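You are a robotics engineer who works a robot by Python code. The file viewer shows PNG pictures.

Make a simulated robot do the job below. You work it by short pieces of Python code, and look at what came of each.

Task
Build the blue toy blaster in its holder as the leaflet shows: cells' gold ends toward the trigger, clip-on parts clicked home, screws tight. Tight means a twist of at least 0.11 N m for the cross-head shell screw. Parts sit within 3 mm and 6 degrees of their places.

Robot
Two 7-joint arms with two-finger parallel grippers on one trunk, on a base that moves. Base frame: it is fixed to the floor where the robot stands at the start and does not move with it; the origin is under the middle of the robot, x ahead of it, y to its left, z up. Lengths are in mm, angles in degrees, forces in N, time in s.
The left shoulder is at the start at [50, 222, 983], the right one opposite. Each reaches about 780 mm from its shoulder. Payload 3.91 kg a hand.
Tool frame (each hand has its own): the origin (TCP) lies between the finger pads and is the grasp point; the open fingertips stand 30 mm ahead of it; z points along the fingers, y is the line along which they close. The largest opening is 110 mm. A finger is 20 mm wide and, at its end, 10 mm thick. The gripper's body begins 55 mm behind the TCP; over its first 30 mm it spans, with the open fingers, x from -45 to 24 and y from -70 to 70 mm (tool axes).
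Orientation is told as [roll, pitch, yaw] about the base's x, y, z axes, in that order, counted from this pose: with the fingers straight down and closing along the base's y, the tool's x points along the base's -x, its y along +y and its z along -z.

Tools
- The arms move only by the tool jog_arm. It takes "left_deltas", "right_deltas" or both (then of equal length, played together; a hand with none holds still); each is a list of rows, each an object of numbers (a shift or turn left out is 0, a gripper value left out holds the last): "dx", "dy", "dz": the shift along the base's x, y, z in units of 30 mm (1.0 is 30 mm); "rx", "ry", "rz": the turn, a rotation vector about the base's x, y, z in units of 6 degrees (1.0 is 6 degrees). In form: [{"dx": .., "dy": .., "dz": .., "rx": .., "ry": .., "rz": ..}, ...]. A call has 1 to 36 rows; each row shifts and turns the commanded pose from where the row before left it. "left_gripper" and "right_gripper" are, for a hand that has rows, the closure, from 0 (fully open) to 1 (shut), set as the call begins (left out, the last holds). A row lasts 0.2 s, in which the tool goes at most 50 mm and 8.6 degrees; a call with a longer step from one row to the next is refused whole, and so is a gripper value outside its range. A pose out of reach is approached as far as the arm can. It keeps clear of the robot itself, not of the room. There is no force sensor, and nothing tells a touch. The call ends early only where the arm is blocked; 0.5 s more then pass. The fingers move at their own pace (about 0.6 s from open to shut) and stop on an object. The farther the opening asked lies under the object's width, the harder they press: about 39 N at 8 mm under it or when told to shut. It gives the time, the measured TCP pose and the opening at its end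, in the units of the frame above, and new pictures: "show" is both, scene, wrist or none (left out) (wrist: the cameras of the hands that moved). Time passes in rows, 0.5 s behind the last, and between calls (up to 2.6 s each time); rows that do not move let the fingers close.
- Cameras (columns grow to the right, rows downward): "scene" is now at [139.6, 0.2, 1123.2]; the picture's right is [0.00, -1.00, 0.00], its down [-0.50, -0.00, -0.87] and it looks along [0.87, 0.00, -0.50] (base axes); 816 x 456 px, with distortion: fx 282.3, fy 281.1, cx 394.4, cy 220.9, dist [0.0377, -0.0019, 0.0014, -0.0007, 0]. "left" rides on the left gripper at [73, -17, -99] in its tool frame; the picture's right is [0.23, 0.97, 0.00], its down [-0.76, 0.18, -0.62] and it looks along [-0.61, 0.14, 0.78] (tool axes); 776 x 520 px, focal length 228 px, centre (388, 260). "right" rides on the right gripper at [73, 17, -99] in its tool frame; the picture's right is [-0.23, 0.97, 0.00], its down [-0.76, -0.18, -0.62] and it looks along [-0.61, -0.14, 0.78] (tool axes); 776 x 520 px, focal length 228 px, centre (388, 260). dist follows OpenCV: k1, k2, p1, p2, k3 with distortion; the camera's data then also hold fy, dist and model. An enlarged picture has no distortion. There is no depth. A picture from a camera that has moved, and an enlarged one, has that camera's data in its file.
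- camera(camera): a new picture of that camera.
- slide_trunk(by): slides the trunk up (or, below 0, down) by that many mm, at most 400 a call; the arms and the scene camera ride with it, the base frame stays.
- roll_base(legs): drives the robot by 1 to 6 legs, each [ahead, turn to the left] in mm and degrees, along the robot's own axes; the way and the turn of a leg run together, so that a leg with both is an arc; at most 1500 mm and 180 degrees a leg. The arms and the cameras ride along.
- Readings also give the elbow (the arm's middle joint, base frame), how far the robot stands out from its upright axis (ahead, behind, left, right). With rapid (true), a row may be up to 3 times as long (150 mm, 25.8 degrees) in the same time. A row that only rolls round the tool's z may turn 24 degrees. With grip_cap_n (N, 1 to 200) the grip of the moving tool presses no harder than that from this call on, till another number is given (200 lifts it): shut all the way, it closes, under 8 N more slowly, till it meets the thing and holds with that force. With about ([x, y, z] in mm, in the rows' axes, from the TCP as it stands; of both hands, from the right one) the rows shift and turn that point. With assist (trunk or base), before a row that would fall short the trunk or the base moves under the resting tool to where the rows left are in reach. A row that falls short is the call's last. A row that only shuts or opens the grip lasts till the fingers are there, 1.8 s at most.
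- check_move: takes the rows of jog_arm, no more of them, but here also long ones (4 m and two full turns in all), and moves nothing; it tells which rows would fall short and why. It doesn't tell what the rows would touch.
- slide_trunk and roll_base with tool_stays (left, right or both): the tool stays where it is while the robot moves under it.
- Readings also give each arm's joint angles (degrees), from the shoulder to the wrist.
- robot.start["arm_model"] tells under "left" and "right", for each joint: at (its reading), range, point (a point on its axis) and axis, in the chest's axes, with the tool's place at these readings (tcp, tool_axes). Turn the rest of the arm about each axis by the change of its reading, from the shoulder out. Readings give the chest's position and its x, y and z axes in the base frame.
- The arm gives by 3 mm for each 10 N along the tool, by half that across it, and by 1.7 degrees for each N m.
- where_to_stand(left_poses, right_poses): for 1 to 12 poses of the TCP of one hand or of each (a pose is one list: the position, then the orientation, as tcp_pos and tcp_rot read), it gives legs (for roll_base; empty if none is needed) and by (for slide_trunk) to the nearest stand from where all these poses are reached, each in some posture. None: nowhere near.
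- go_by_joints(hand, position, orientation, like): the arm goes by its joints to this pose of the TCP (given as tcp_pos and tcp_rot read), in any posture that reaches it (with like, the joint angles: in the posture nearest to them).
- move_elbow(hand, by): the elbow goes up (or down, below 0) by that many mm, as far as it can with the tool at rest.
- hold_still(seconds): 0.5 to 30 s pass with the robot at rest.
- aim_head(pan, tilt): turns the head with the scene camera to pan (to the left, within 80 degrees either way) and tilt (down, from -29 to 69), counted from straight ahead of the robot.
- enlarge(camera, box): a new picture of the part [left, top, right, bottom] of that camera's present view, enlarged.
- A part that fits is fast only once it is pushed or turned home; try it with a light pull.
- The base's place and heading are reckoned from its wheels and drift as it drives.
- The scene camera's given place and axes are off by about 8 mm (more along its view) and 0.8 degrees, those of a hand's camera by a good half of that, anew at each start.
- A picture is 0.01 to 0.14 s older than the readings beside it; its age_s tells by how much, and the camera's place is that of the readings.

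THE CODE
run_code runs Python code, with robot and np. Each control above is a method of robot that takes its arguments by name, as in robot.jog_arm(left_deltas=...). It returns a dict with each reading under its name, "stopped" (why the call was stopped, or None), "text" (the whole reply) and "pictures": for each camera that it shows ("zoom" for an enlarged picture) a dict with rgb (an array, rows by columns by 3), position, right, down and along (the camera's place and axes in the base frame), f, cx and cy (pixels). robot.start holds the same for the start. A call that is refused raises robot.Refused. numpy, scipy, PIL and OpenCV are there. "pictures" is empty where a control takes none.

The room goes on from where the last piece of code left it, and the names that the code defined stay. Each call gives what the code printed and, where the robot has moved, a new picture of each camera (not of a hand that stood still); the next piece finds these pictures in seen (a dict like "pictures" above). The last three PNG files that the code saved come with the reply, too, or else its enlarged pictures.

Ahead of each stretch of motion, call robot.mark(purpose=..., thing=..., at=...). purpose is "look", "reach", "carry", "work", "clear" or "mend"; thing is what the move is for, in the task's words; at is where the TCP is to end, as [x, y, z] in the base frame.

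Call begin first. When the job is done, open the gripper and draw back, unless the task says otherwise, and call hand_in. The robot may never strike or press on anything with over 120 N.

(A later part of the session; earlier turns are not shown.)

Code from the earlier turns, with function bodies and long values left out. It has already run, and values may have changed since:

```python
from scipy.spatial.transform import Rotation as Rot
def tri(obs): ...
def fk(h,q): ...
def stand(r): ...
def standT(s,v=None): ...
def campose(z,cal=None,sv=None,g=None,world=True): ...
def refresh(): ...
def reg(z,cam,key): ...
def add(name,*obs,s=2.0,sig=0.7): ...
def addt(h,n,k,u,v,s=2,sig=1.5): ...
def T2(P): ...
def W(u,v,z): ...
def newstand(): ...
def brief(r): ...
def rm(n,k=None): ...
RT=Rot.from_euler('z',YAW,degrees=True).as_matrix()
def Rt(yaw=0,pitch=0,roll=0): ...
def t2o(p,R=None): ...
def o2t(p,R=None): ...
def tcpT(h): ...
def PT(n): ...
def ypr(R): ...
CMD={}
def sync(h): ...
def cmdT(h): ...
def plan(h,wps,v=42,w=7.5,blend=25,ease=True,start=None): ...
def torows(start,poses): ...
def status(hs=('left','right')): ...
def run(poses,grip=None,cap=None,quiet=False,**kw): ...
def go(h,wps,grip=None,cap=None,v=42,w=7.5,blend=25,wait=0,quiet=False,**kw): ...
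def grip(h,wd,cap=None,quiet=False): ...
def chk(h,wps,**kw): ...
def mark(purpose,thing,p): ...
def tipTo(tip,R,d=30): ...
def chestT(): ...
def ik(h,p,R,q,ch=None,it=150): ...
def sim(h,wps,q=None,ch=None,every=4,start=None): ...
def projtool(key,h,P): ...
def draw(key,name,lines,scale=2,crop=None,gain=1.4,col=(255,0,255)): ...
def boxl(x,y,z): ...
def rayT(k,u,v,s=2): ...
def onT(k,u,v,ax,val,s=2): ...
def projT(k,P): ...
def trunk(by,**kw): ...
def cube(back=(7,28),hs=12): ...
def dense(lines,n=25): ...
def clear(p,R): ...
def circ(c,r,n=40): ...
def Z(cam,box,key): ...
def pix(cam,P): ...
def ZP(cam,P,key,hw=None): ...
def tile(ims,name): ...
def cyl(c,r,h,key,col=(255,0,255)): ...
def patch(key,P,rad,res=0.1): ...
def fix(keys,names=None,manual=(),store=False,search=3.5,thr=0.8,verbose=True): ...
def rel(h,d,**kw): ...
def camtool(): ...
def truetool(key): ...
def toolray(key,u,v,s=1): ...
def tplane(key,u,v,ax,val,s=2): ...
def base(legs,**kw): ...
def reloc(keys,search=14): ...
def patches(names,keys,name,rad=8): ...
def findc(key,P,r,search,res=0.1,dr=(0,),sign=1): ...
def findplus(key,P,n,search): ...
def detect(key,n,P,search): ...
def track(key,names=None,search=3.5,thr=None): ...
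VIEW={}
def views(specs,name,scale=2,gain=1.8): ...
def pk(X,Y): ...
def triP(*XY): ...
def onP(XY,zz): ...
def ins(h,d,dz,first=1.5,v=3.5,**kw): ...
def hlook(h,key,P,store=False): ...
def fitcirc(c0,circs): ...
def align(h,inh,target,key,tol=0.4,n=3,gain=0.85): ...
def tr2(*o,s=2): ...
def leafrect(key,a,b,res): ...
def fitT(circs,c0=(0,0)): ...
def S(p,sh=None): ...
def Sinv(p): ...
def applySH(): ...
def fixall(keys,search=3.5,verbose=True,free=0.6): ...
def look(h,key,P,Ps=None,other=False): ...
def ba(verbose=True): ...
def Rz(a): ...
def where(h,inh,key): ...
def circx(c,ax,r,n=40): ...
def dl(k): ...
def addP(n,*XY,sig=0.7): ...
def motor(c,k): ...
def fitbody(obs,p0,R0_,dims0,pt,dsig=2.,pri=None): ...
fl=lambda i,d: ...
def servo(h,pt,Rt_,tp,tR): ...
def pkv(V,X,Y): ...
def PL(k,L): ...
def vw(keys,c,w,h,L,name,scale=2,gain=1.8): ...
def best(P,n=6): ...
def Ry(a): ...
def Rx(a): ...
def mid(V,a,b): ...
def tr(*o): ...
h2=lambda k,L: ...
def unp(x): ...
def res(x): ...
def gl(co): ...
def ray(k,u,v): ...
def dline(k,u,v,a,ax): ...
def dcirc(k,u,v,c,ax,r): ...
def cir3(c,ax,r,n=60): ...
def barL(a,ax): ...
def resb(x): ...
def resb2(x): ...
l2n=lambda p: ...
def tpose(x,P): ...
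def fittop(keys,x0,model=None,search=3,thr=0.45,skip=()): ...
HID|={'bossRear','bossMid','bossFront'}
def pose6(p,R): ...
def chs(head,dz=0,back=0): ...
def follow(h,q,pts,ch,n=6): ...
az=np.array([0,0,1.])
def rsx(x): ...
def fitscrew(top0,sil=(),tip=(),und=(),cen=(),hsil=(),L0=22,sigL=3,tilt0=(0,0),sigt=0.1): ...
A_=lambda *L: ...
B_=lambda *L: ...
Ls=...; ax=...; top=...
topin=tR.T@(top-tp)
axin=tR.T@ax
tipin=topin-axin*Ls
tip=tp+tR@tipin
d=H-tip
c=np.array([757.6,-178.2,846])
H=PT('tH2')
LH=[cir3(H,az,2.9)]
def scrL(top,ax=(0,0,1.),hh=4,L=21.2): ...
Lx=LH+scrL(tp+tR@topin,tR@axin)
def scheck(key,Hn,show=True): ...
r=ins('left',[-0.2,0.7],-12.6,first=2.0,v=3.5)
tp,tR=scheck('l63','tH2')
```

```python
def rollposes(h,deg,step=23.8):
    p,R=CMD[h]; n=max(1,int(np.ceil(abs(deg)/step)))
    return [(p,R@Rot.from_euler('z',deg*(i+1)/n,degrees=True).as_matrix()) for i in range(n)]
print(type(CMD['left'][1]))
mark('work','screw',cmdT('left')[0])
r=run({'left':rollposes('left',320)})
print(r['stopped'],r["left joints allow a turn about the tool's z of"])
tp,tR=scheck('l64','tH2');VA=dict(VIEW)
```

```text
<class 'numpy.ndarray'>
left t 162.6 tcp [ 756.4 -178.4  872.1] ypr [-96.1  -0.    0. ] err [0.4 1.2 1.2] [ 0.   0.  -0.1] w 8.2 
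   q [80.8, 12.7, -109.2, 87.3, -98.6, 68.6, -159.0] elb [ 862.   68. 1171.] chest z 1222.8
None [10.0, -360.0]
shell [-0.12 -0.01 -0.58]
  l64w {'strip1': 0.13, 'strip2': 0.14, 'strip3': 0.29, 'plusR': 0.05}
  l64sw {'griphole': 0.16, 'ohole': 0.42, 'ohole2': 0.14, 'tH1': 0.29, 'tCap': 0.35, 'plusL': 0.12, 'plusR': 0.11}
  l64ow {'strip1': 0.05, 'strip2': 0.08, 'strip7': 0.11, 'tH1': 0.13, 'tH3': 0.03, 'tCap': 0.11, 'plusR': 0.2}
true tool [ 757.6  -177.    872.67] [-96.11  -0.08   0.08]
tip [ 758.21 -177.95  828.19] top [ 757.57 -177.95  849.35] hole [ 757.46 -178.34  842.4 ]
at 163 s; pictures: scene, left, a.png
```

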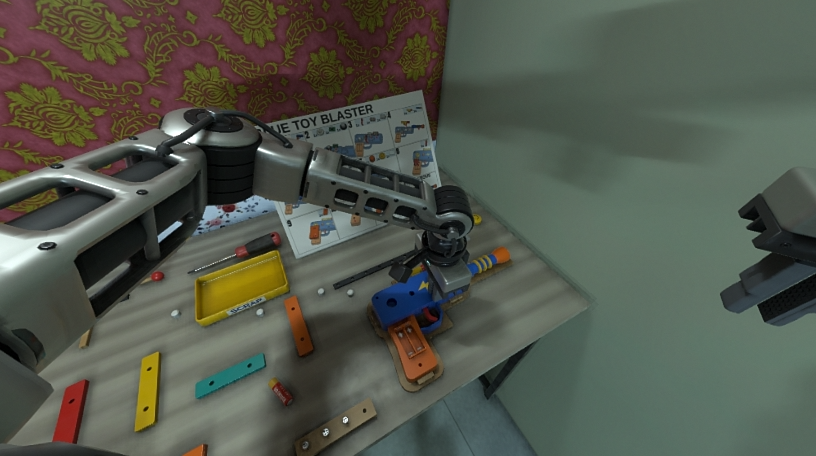

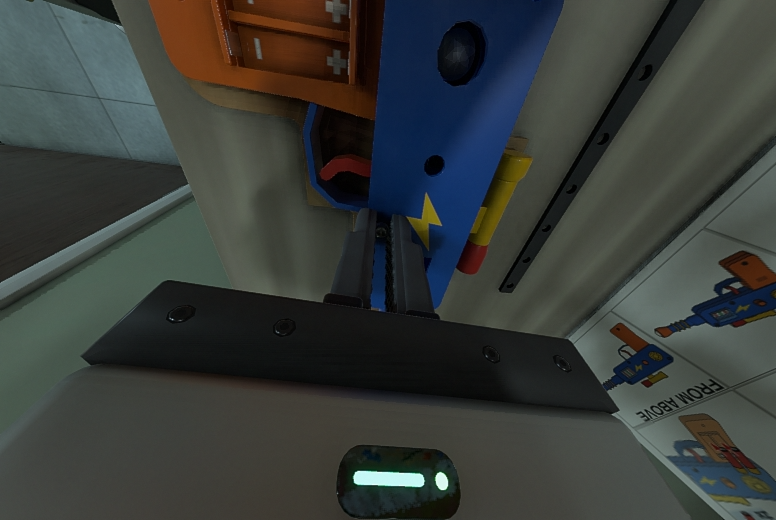

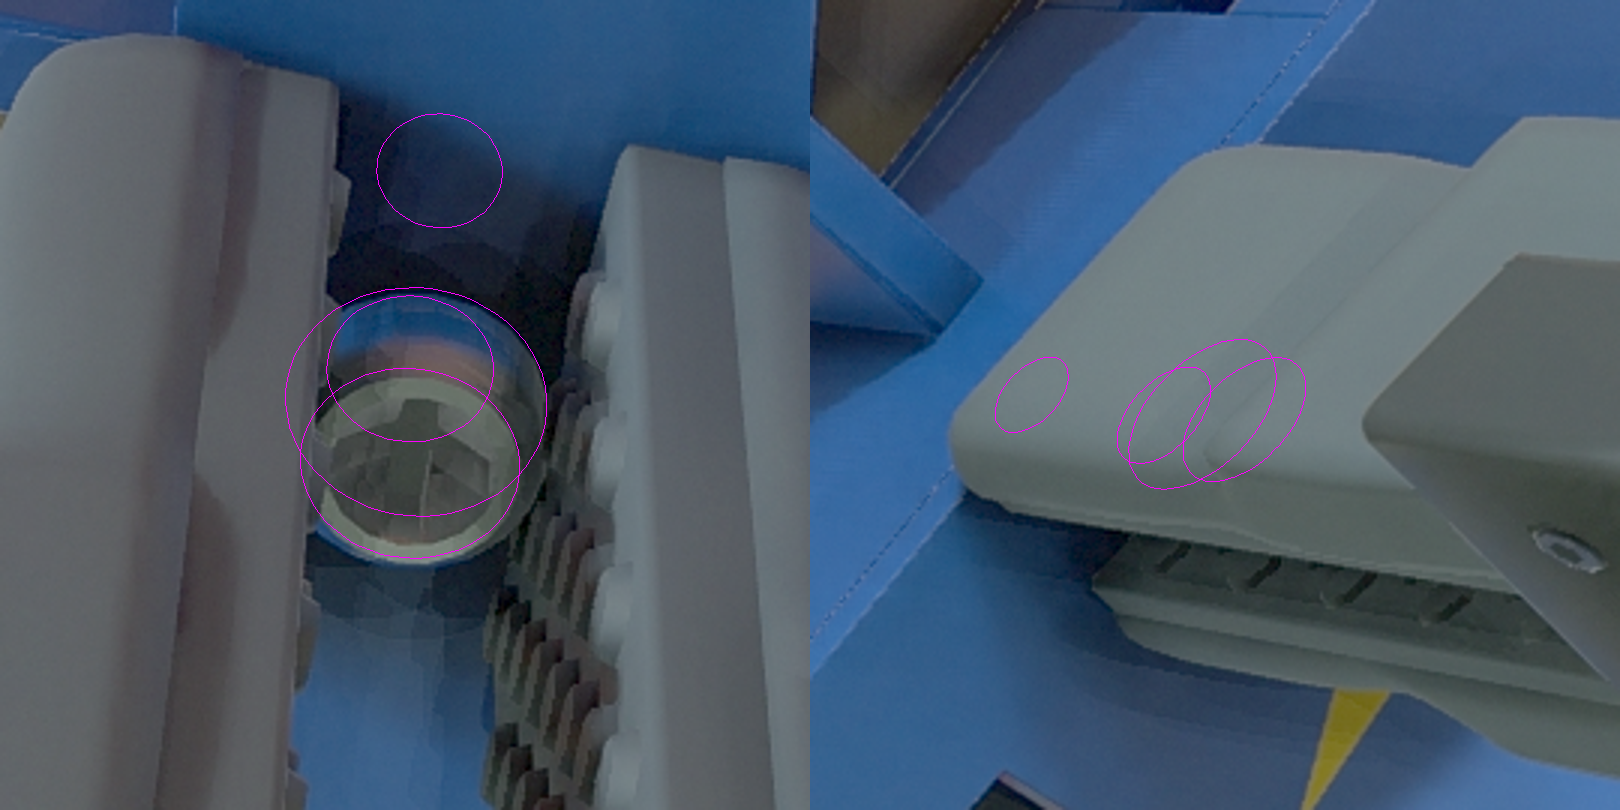

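```python
c=np.array([757.3,-177.5,846.4])
tp3,tR3=truetool('l63')
views([('l63',c,270,270,[]),('l63o',c,270,270,[])],'a.png',3);V3=dict(VIEW); print(V3)
def toplane(o,tp,tR,axi,val):
    p,d=rayT(*o,1); p=tR.T@(p-tp); d=tR.T@d; return p+d*(val-p[axi])/d[axi]
for nm,q,xx in [('L cam left finger',(311,55),10),('L cam right finger',(603,117),10),('R cam up',(1061,368),-10),('R cam low',(1031,520),-10)]:
    o=pkv(V3,*q); print(nm,toplane(o,tp3,tR3,0,xx),toplane(o,tp3,tR3,2,30))
print(tp3)
```

```text
{'l63': (0, 810, 242, 126, 3), 'l63o': (810, 810, 257, 126, 3)}
L cam left finger [10.   -5.42 28.77] [ 9.4  -5.35 30.  ]
L cam right finger [10.    4.4  28.76] [ 9.4   4.57 30.  ]
R cam up [-10.    -5.54  29.16] [-9.41 -5.24 30.  ]
R cam low [-10.     4.39  29.61] [-9.73  4.54 30.  ]
[ 757.97 -176.81  872.98]
at 163 s; pictures: a.png
```

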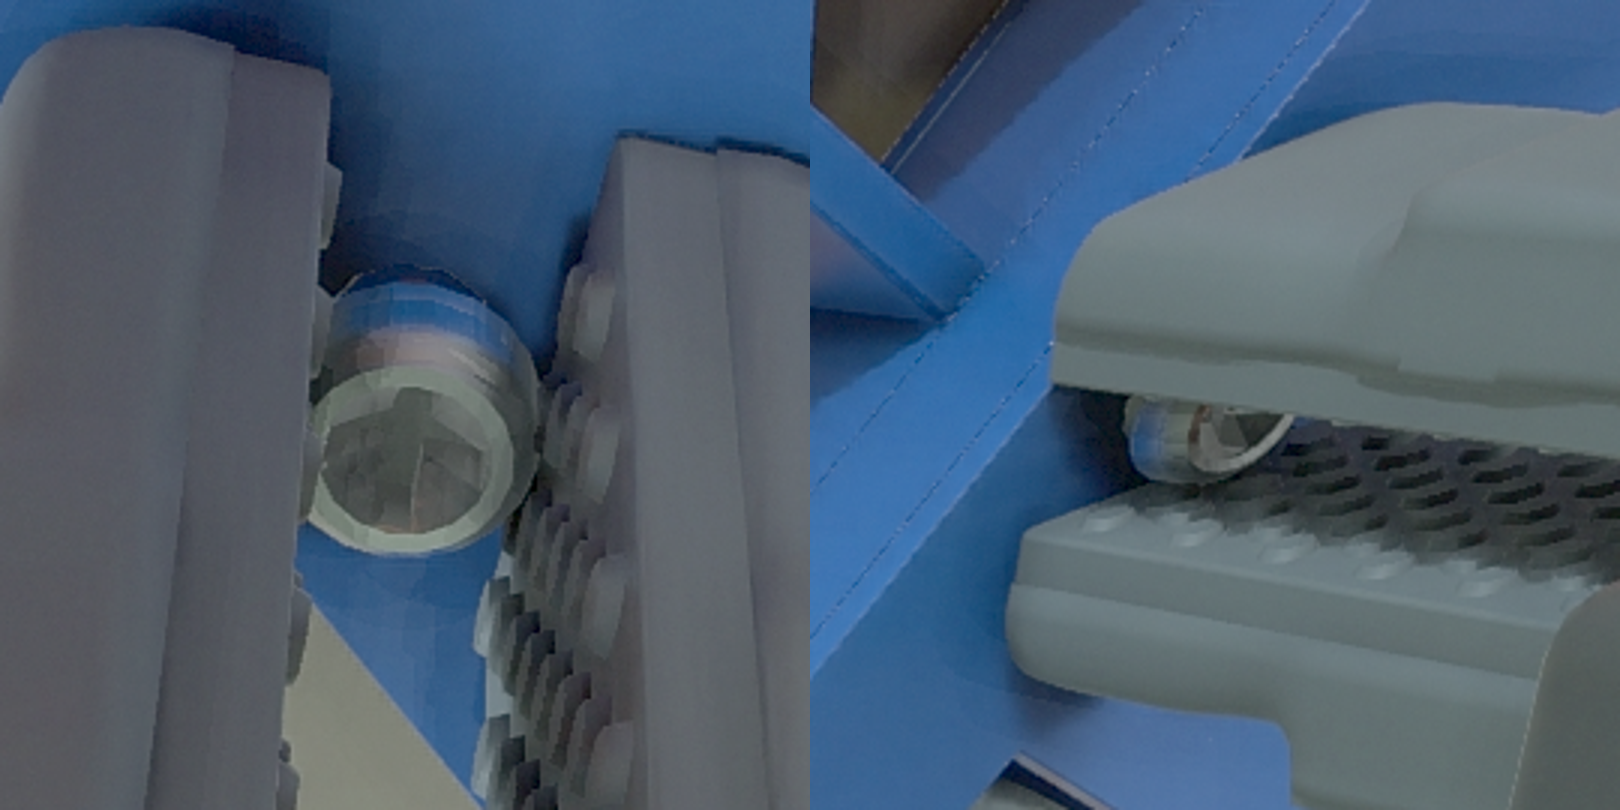

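```python
def windback(h,deg,d=(0,0,0),wd=14.5):
    p,R=CMD[h]; p2=p+RT@np.asarray(d,float)
    ps=[(p,R),(p2,R)]+[(p2,RR) for _,RR in rollposes(h,-deg)]
    return run({h:ps},grip={h:wd})
r=windback('left',320,(0,-0.5,3.2))
print(r['stopped'],r["left joints allow a turn about the tool's z of"])
def headlook(key,Hn,ztop):
    c=PT(Hn)+[0,0,4]
    tp,tR=look('left',key,c,c,True); H=PT(Hn); top=np.r_[H[:2],ztop]
    Lx=scrL(top)[:2]
    views([(key,c,200,200,PL(key,Lx)),(key+'o',c,200,200,PL(key+'o',Lx))],'a.png',4)
    print('hole',H,'in tool',tR.T@(top-tp))
    return tp,tR
tp,tR=headlook('l65','tH2',849.3);VA=dict(VIEW)
```

```text
left t 166.5 tcp [ 758.  -178.   874.6] ypr [-135.8   -0.1    0.1] err [2.1 2.1 0.5] [0.1 0.1 0.2] w 14.0 
   q [63.3, 15.1, -85.6, 87.5, -115.5, 86.3, 155.9] elb [ 847.   94. 1089.] chest z 1222.5
None [330.0, -40.0]
shell [ 0.29 -0.24 -0.37]
  l65w {'griphole': 0.26, 'strip1': 0.18, 'tH2': 3.66, 'tH3': 0.26, 'minusR': 0.17}
  l65sw {'griphole': 0.04, 'ohole': 0.23, 'ohole2': 0.15, 'tH1': 0.08, 'tCap': 0.12, 'plusL': 0.06, 'plusR': 0.07}
  l65ow {'strip1': 0.01, 'strip2': 0.09, 'tH1': 0.06, 'tH3': 0.17, 'tCap': 0.01, 'plusR': 0.06}
true tool [ 758.89 -177.17  874.18] [-135.77   -0.02    0.22]
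hole [ 757.98 -178.61  842.4 ] in tool [-1.72  0.47 24.87]
at 167 s; pictures: scene, left, a.png
```

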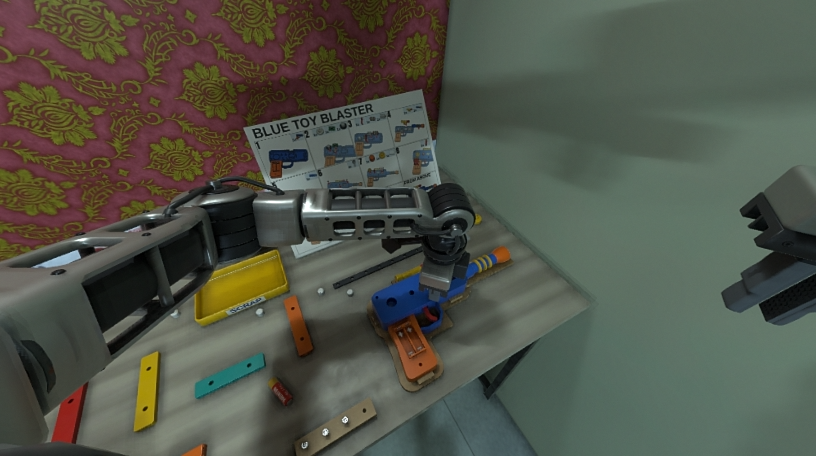

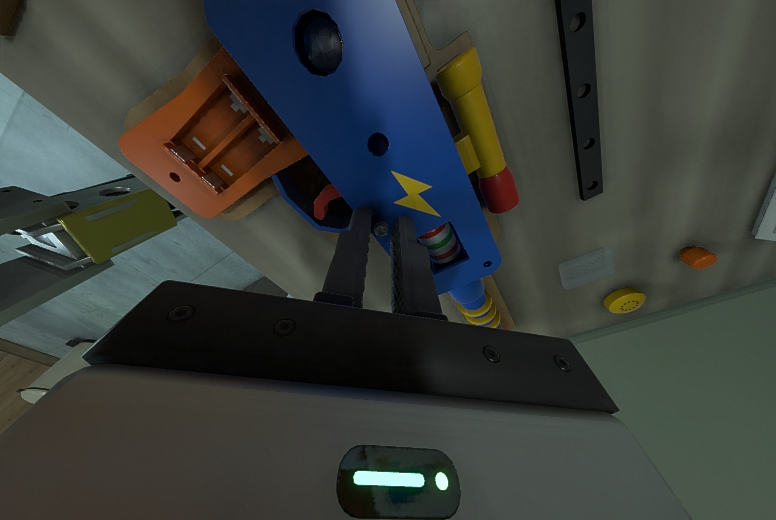

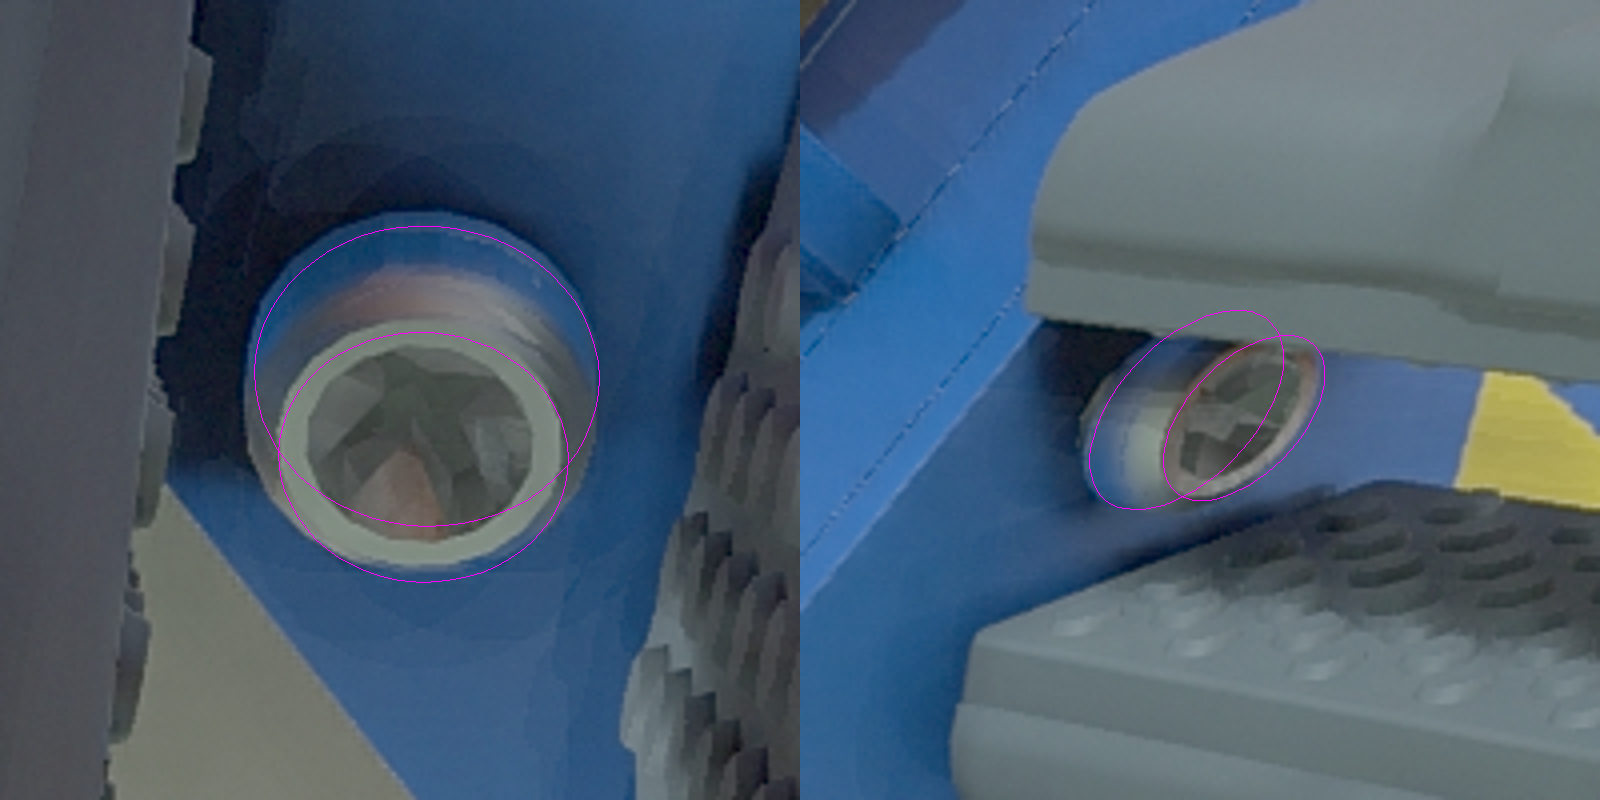

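```python
HID|={'tH2'}
print(tr(pkv(VA,420,443),pkv(VA,1238,418)))
def stroke(h,deg,cap,d=(0,0,0),dz=0):
    p,R=CMD[h]
    if np.any(d): 
        p=p+RT@np.asarray(d,float); run({h:[(p,R)]},quiet=True)
    ps=[(p,R)]+rollposes(h,deg)
    return run({h:ps},grip={h:0},cap=cap)
r=stroke('left',320,22,d=(-0.3,-0.8,0))
print(r['stopped'],r['t'])
c=PT('tH2')+[0,0,4]
tp,tR=look('left','l66',c,c,True)
vw(['l66'],c,200,200,scrL(np.r_[PT('tH2')[:2],848.0])[:2],'a.png',4);VA=dict(VIEW)
print('in tool',tR.T@(np.r_[PT('tH2')[:2],848.0]-tp))
```

```text
(array([ 758.  , -178.5 ,  848.74]), array([0.1, 0.1]))
left t 170.9 tcp [ 756.5 -178.6  874.5] ypr [-96.3  -0.   -0.1] err [0.9 2.3 0.4] [-0.1  0.  -0.3] w 7.8 
   q [81.3, 12.6, -109.5, 87.5, -98.2, 68.4, -159.0] elb [ 859.   71. 1175.] chest z 1222.9
None 170.9
shell [-0.33 -0.21 -0.04]
  l66w {'strip1': 0.3, 'strip2': 0.1, 'strip3': 0.2, 'plusR': 0.01}
  l66sw {'griphole': 0.07, 'ohole': 0.13, 'ohole2': 0.17, 'tH1': 0.1, 'tCap': 0.04, 'plusL': 0.08, 'plusR': 0.09}
  l66ow {'strip1': 0.18, 'strip2': 0.12, 'strip7': 0.12, 'tH1': 0.06, 'tH3': 0.46, 'tCap': 0.06, 'plusR': 0.19}
true tool [ 757.31 -177.98  873.83] [-96.31  -0.05  -0.05]
in tool [-0.62  0.29 25.83]
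at 171 s; pictures: scene, left, a.png
```

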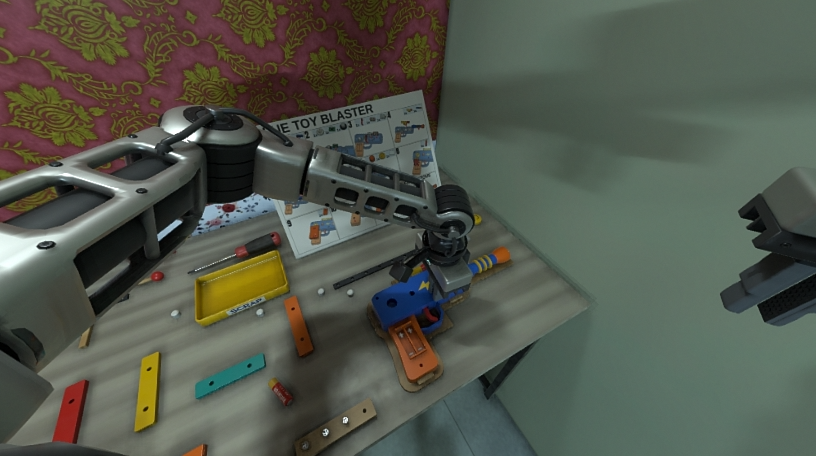

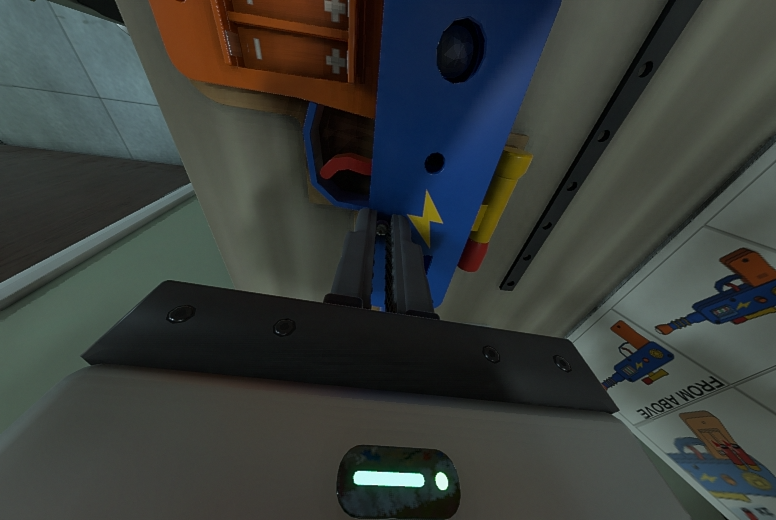

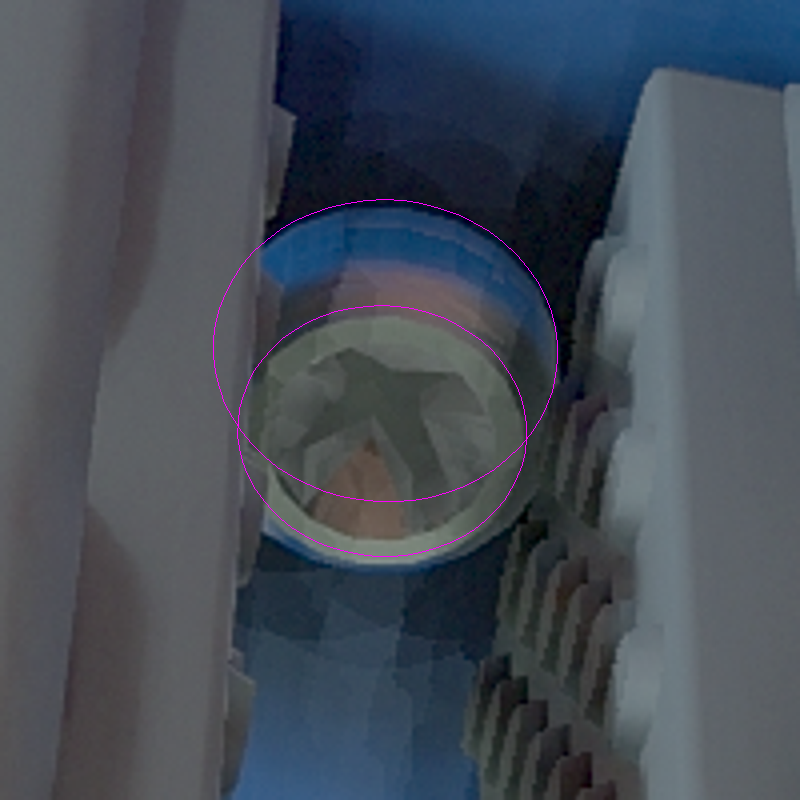

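```python
r=windback('left',320,(0,0,0))
tp,tR=headlook('l67','tH2',848.0);VA=dict(VIEW)
```

```text
left t 174.8 tcp [ 758.4 -179.   873.3] ypr [-136.    -0.    -0.1] err [ 2.8  1.9 -0.8] [-0.1  0.  -0. ] w 15.2 
   q [63.8, 15.1, -86.2, 87.6, -115.3, 85.7, 156.0] elb [ 846.   95. 1093.] chest z 1221.4
shell [-0.39 -0.45  0.  ]
  l67w {'griphole': 0.29, 'strip1': 0.06, 'tH3': 0.12, 'minusL': 0.19, 'minusR': 0.13}
  l67sw {'griphole': 0.03, 'ohole': 0.09, 'ohole2': 0.04, 'tH1': 0.1, 'tCap': 0.06, 'plusL': 0.05, 'plusR': 0.05}
  l67ow {'strip1': 0.03, 'strip2': 0.1, 'tH1': 0.09, 'tH3': 0.14, 'tCap': 0.05, 'plusR': 0.11}
true tool [ 758.42 -178.54  874.4 ] [-136.     -0.02   -0.13]
hole [ 757.48 -178.9   842.4 ] in tool [-0.89 -0.43 26.4 ]
at 175 s; pictures: scene, left, a.png
```

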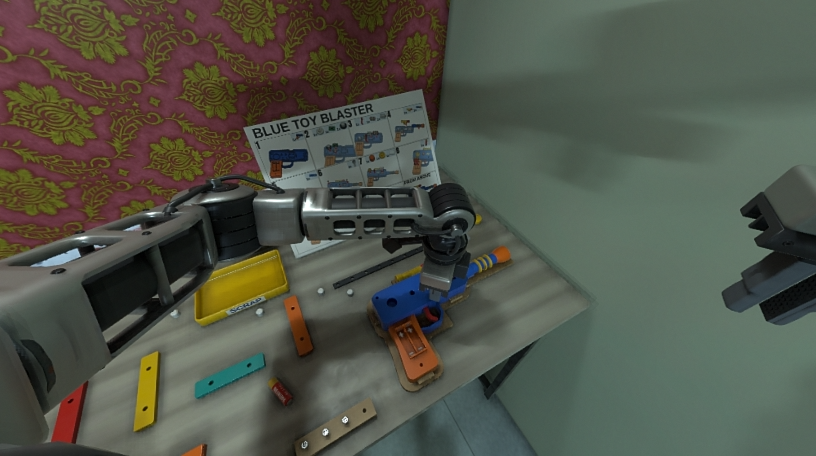

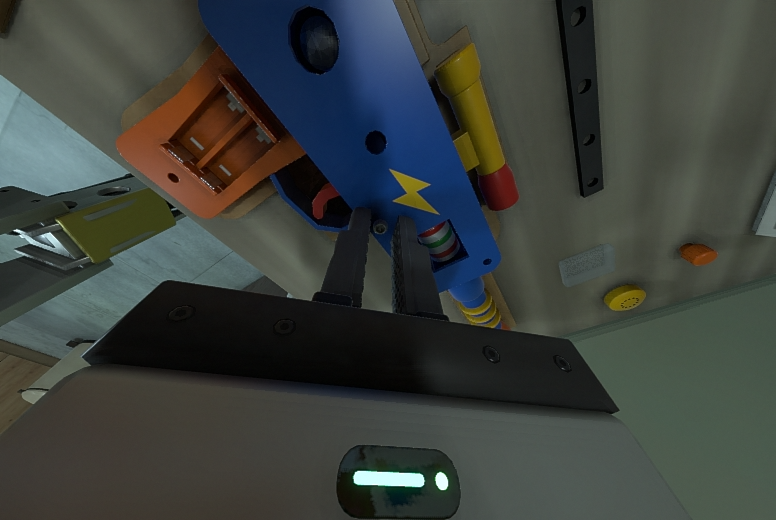

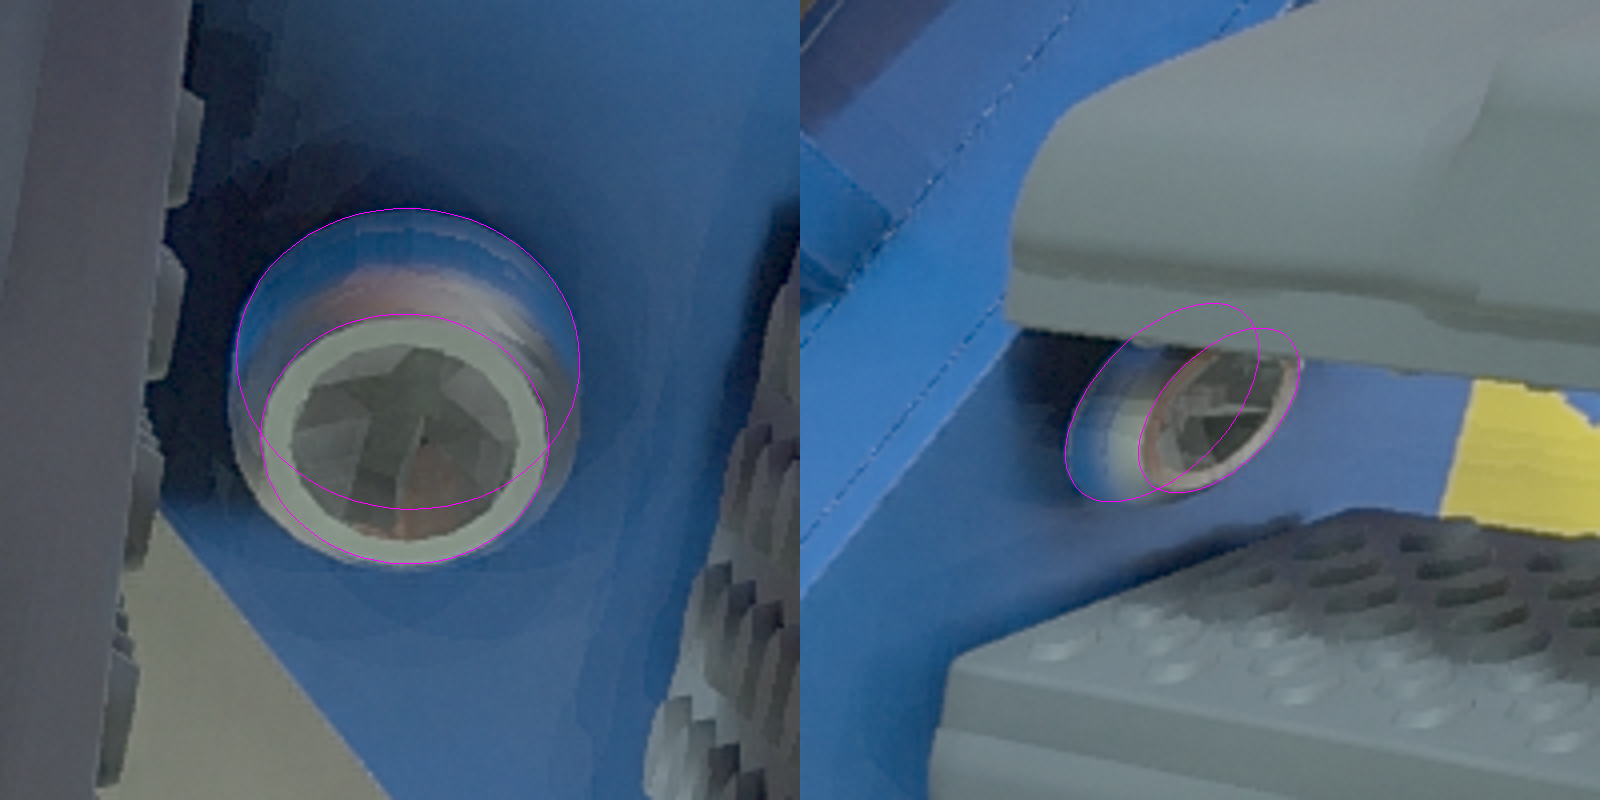

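```python
def stroke(h,deg,cap,dz=-0.7):
    p,R=CMD[h]; p2=p+[0,0,dz]
    ps=[(p,R),(p2,R)]+[(p2,RR) for _,RR in rollposes(h,deg)]
    return run({h:ps},grip={h:0},cap=cap)
r=stroke('left',320,22,dz=-0.8); print(r['stopped'])
c=PT('tH2')+[0,0,4]
tp,tR=look('left','l68',c,c,False)
vw(['l68'],c,200,200,scrL(np.r_[PT('tH2')[:2],847.35])[:2],'b.png',4)
r=windback('left',320,(0,0,0))
tp,tR=headlook('l69','tH2',847.35);VA=dict(VIEW)
```

```text
left t 178.6 tcp [ 756.5 -179.1  873.4] ypr [-96.2   0.3  -0.1] err [0.8 1.8 0.1] [-0.1 -0.3 -0.2] w 7.7 
   q [81.3, 12.6, -109.7, 87.6, -98.4, 68.2, -158.8] elb [ 860.   68. 1175.] chest z 1222.5
None
shell [-0.37 -0.09 -0.33]
  l68w {'strip1': 0.09, 'strip2': 0.18, 'strip3': 0.23, 'plusR': 0.02}
  l68sw {'griphole': 0.08, 'ohole': 0.09, 'ohole2': 0.11, 'tH1': 0.05, 'tCap': 0.08, 'plusL': 0.05, 'plusR': 0.05}
true tool [ 757.01 -177.72  873.66] [-96.16   0.2   -0.08]
left t 182.6 tcp [ 756.7 -179.4  873.1] ypr [-136.1    0.1   -0.1] err [ 1.1  1.5 -0.2] [-0.1 -0.1 -0.1] w 14.7 
   q [64.1, 15.1, -87.1, 87.5, -115.0, 84.9, 156.1] elb [ 848.   92. 1094.] chest z 1222.0
shell [-0.14 -0.22 -0.35]
  l69w {'griphole': 0.3, 'strip1': 0.08, 'tH3': 0.06, 'minusL': 0.17, 'minusR': 0.15}
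  l69sw {'griphole': 0.14, 'strip3': 0.21, 'ohole': 0.36, 'ohole2': 0.14, 'tH1': 0.11, 'tCap': 0.09, 'plusL': 0.08, 'plusR': 0.01}
  l69ow {'strip1': 0.13, 'strip2': 0.04, 'tH1': 0.04, 'tH3': 0.15, 'tCap': 0.03, 'plusR': 0.05}
true tool [ 758.16 -178.13  873.11] [-136.21    0.05   -0.17]
hole [ 757.56 -178.6   842.4 ] in tool [-0.73 -0.15 25.76]
at 183 s; pictures: scene, b.png, a.png
```

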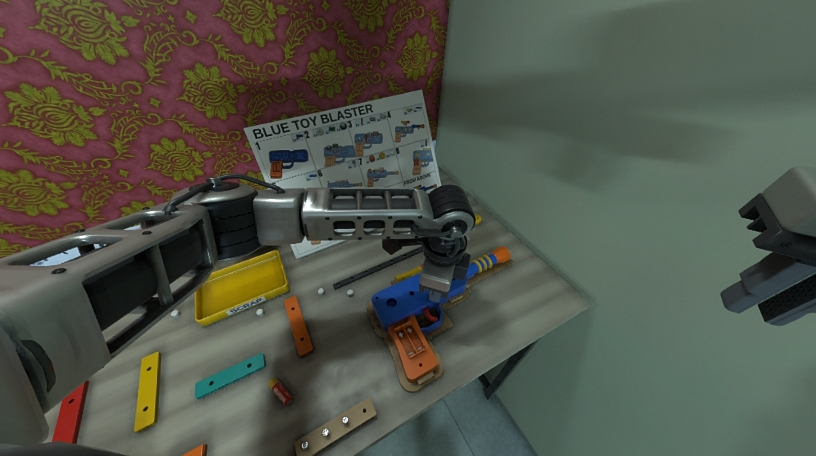

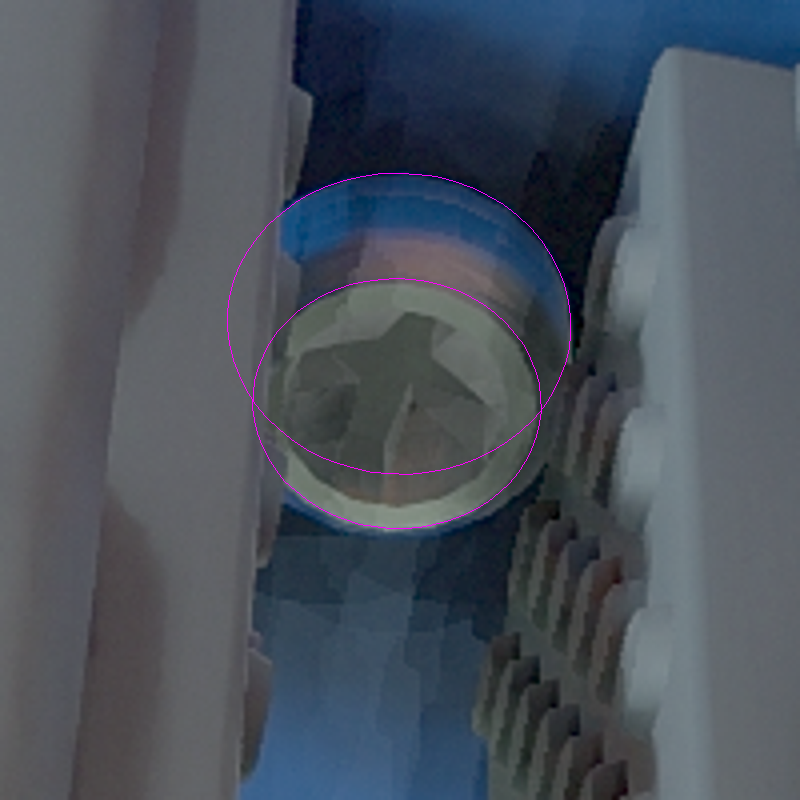

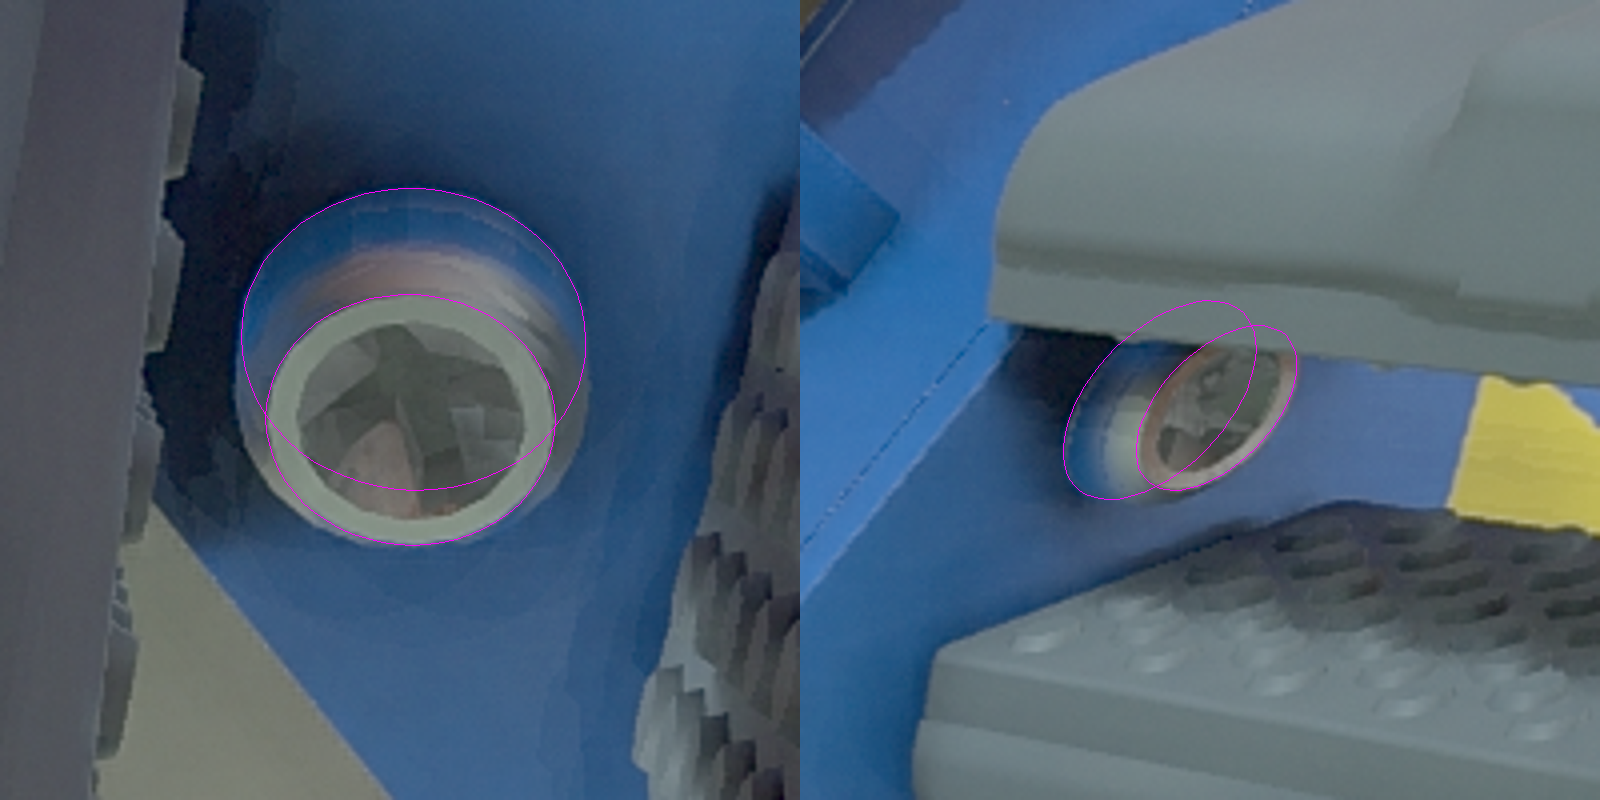

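```python
rel('left',[0,0,0.8],quiet=True)
r=stroke('left',320,22,dz=-0.7); print(r['stopped'])
tp,tR=look('left','l70',c,c,False)
vw(['l70'],c,200,200,scrL(np.r_[PT('tH2')[:2],846.65])[:2],'b.png',4)
r=windback('left',320,(0,0,0.3))
tp,tR=headlook('l71','tH2',846.65);VA=dict(VIEW)
```

```text
left t 187.3 tcp [ 756.9 -179.5  873.8] ypr [-96.5  -0.   -0.2] err [1.3 1.4 0.4] [-0.2  0.  -0.5] w 7.4 
   q [81.5, 12.4, -110.1, 87.2, -97.9, 67.9, -159.3] elb [ 861.   64. 1172.] chest z 1225.0
None
shell [-0.15 -0.23 -0.21]
  l70w {'strip1': 0.1, 'strip2': 0.1, 'strip3': 0.22, 'plusR': 0.03}
  l70sw {'griphole': 0.02, 'ohole': 0.05, 'ohole2': 0.11, 'tH1': 0.04, 'tCap': 0.12, 'plusL': 0.02, 'plusR': 0.03}
true tool [ 757.38 -178.05  873.99] [-96.49   0.04  -0.  ]
left t 190.9 tcp [ 756.6 -178.9  873.9] ypr [-136.    -0.    -0.1] err [1.  2.  0.2] [-0.1  0.  -0. ] w 14.6 
   q [64.6, 14.9, -87.5, 87.5, -114.5, 84.8, 156.5] elb [ 850.   91. 1097.] chest z 1223.1
shell [-0.25 -0.25 -0.18]
  l71w {'griphole': 0.32, 'strip1': 0.05, 'tH3': 0.07, 'minusL': 0.21, 'minusR': 0.17}
  l71sw {'griphole': 0.02, 'ohole': 0.11, 'ohole2': 0.12, 'tH1': 0.07, 'tCap': 0.09, 'plusL': 0.11, 'plusR': 0.03}
  l71ow {'strip1': 0.12, 'strip2': 0.09, 'tH1': 0.02, 'tH3': 0.12, 'tCap': 0.09, 'plusR': 0.21}
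true tool [ 756.5  -178.59  874.13] [-136.      0.03   -0.06]
hole [ 757.53 -178.66  842.4 ] in tool [ 0.7   0.74 27.48]
at 191 s; pictures: scene, b.png, a.png
```

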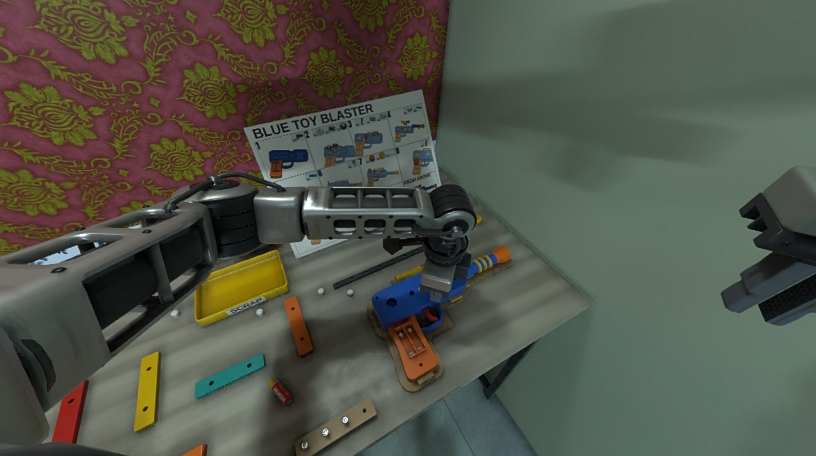

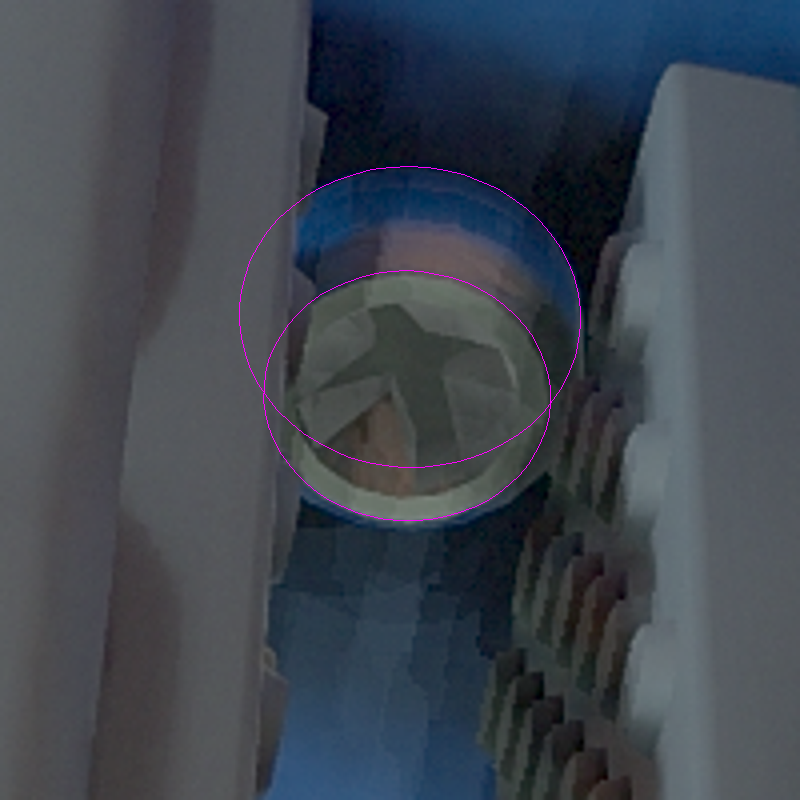

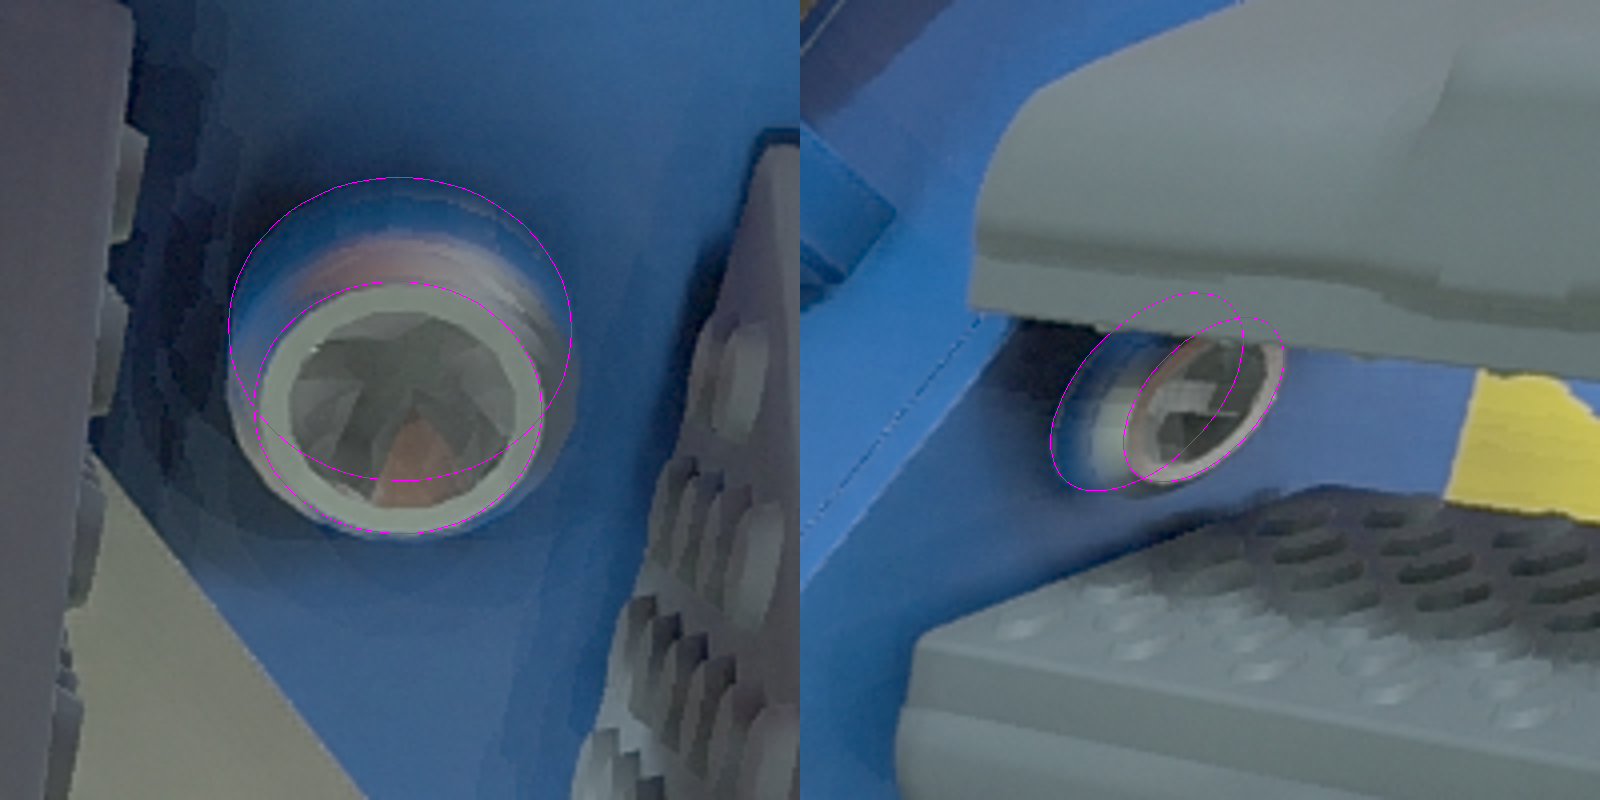

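```python
rel('left',[0.7,0.1,-0.9],quiet=True)
def crosspic(key,Hn,zt,gain=1.8):
    c=PT(Hn)+[0,0,4]; ZP('left',c,key); return key
def toolshot(key):
    # fixed box round the fingertips
    Z('left',[351.3,205,415.97,248.33],key); return key
def strip(keys,name,box=(290,150,490,350),scale=2.6,gain=1.9):
    ims=[draw(k,None,[],scale,crop=box,gain=gain) for k in keys]; tile(ims,name)
grip('left',0,cap=22); toolshot('t0')
r=run({'left':rollposes('left',120)}); toolshot('t1')
tp,tR=look('left','l72',c,c,False)
r=run({'left':rollposes('left',70)}); toolshot('t2')
tp,tR=look('left','l73',c,c,False)
strip(['t0','t1','t2'],'a.png',box=(270,170,470,370))
```

```text
left t 192.2 tcp [ 754.8 -179.9  872.5] ypr [-136.2    0.1   -0.2] err [-1.5  0.8 -0.3] [-0.2 -0.1 -0.2] w 8.3 
   q [64.5, 15.1, -87.6, 87.6, -114.5, 84.6, 156.3] elb [ 847.   91. 1094.] chest z 1223.1
left t 193.8 tcp [ 756.4 -178.7  872. ] ypr [103.9  -0.    0. ] err [ 0.   2.1 -0.8] [ 0.   0.  -0.1] w 7.8 
   q [73.0, 14.7, -98.5, 87.4, -106.3, 76.9, 39.1] elb [ 858.   81. 1132.] chest z 1223.1
shell [ 0.32  0.03 -0.07]
  l72w {'strip7': 0.05, 'strip8': 0.08, 'tH3': 0.02, 'tCap': 0.06}
  l72sw {'griphole': 0.03, 'ohole': 0.17, 'ohole2': 0.15, 'tH1': 0.02, 'tCap': 0.08, 'plusL': 0.03, 'plusR': 0.05}
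true tool [ 758.36 -178.39  873.38] [103.88   0.01   0.01]
left t 194.8 tcp [ 757.6 -180.   872.7] ypr [34.   0.1  0.1] err [ 1.3  0.8 -0.1] [ 0.1 -0.1 -0. ] w 8.1 
   q [77.3, 13.7, -104.2, 87.2, -102.1, 72.6, -29.8] elb [ 864.   74. 1158.] chest z 1223.4
shell [ 0.48 -0.29 -0.2 ]
  l73w {'griphole': 0.13, 'strip1': 0.08, 'strip2': 0.09, 'strip3': 0.08, 'tH3': 0.08, 'plusR': 0.31}
  l73sw {'griphole': 0.04, 'ohole': 0.18, 'ohole2': 0.18, 'tH1': 0.04, 'tCap': 0.05, 'plusL': 0.05, 'plusR': 0.03}
true tool [ 757.81 -179.33  873.46] [33.97  0.11  0.02]
at 195 s; pictures: scene, left, a.png
```

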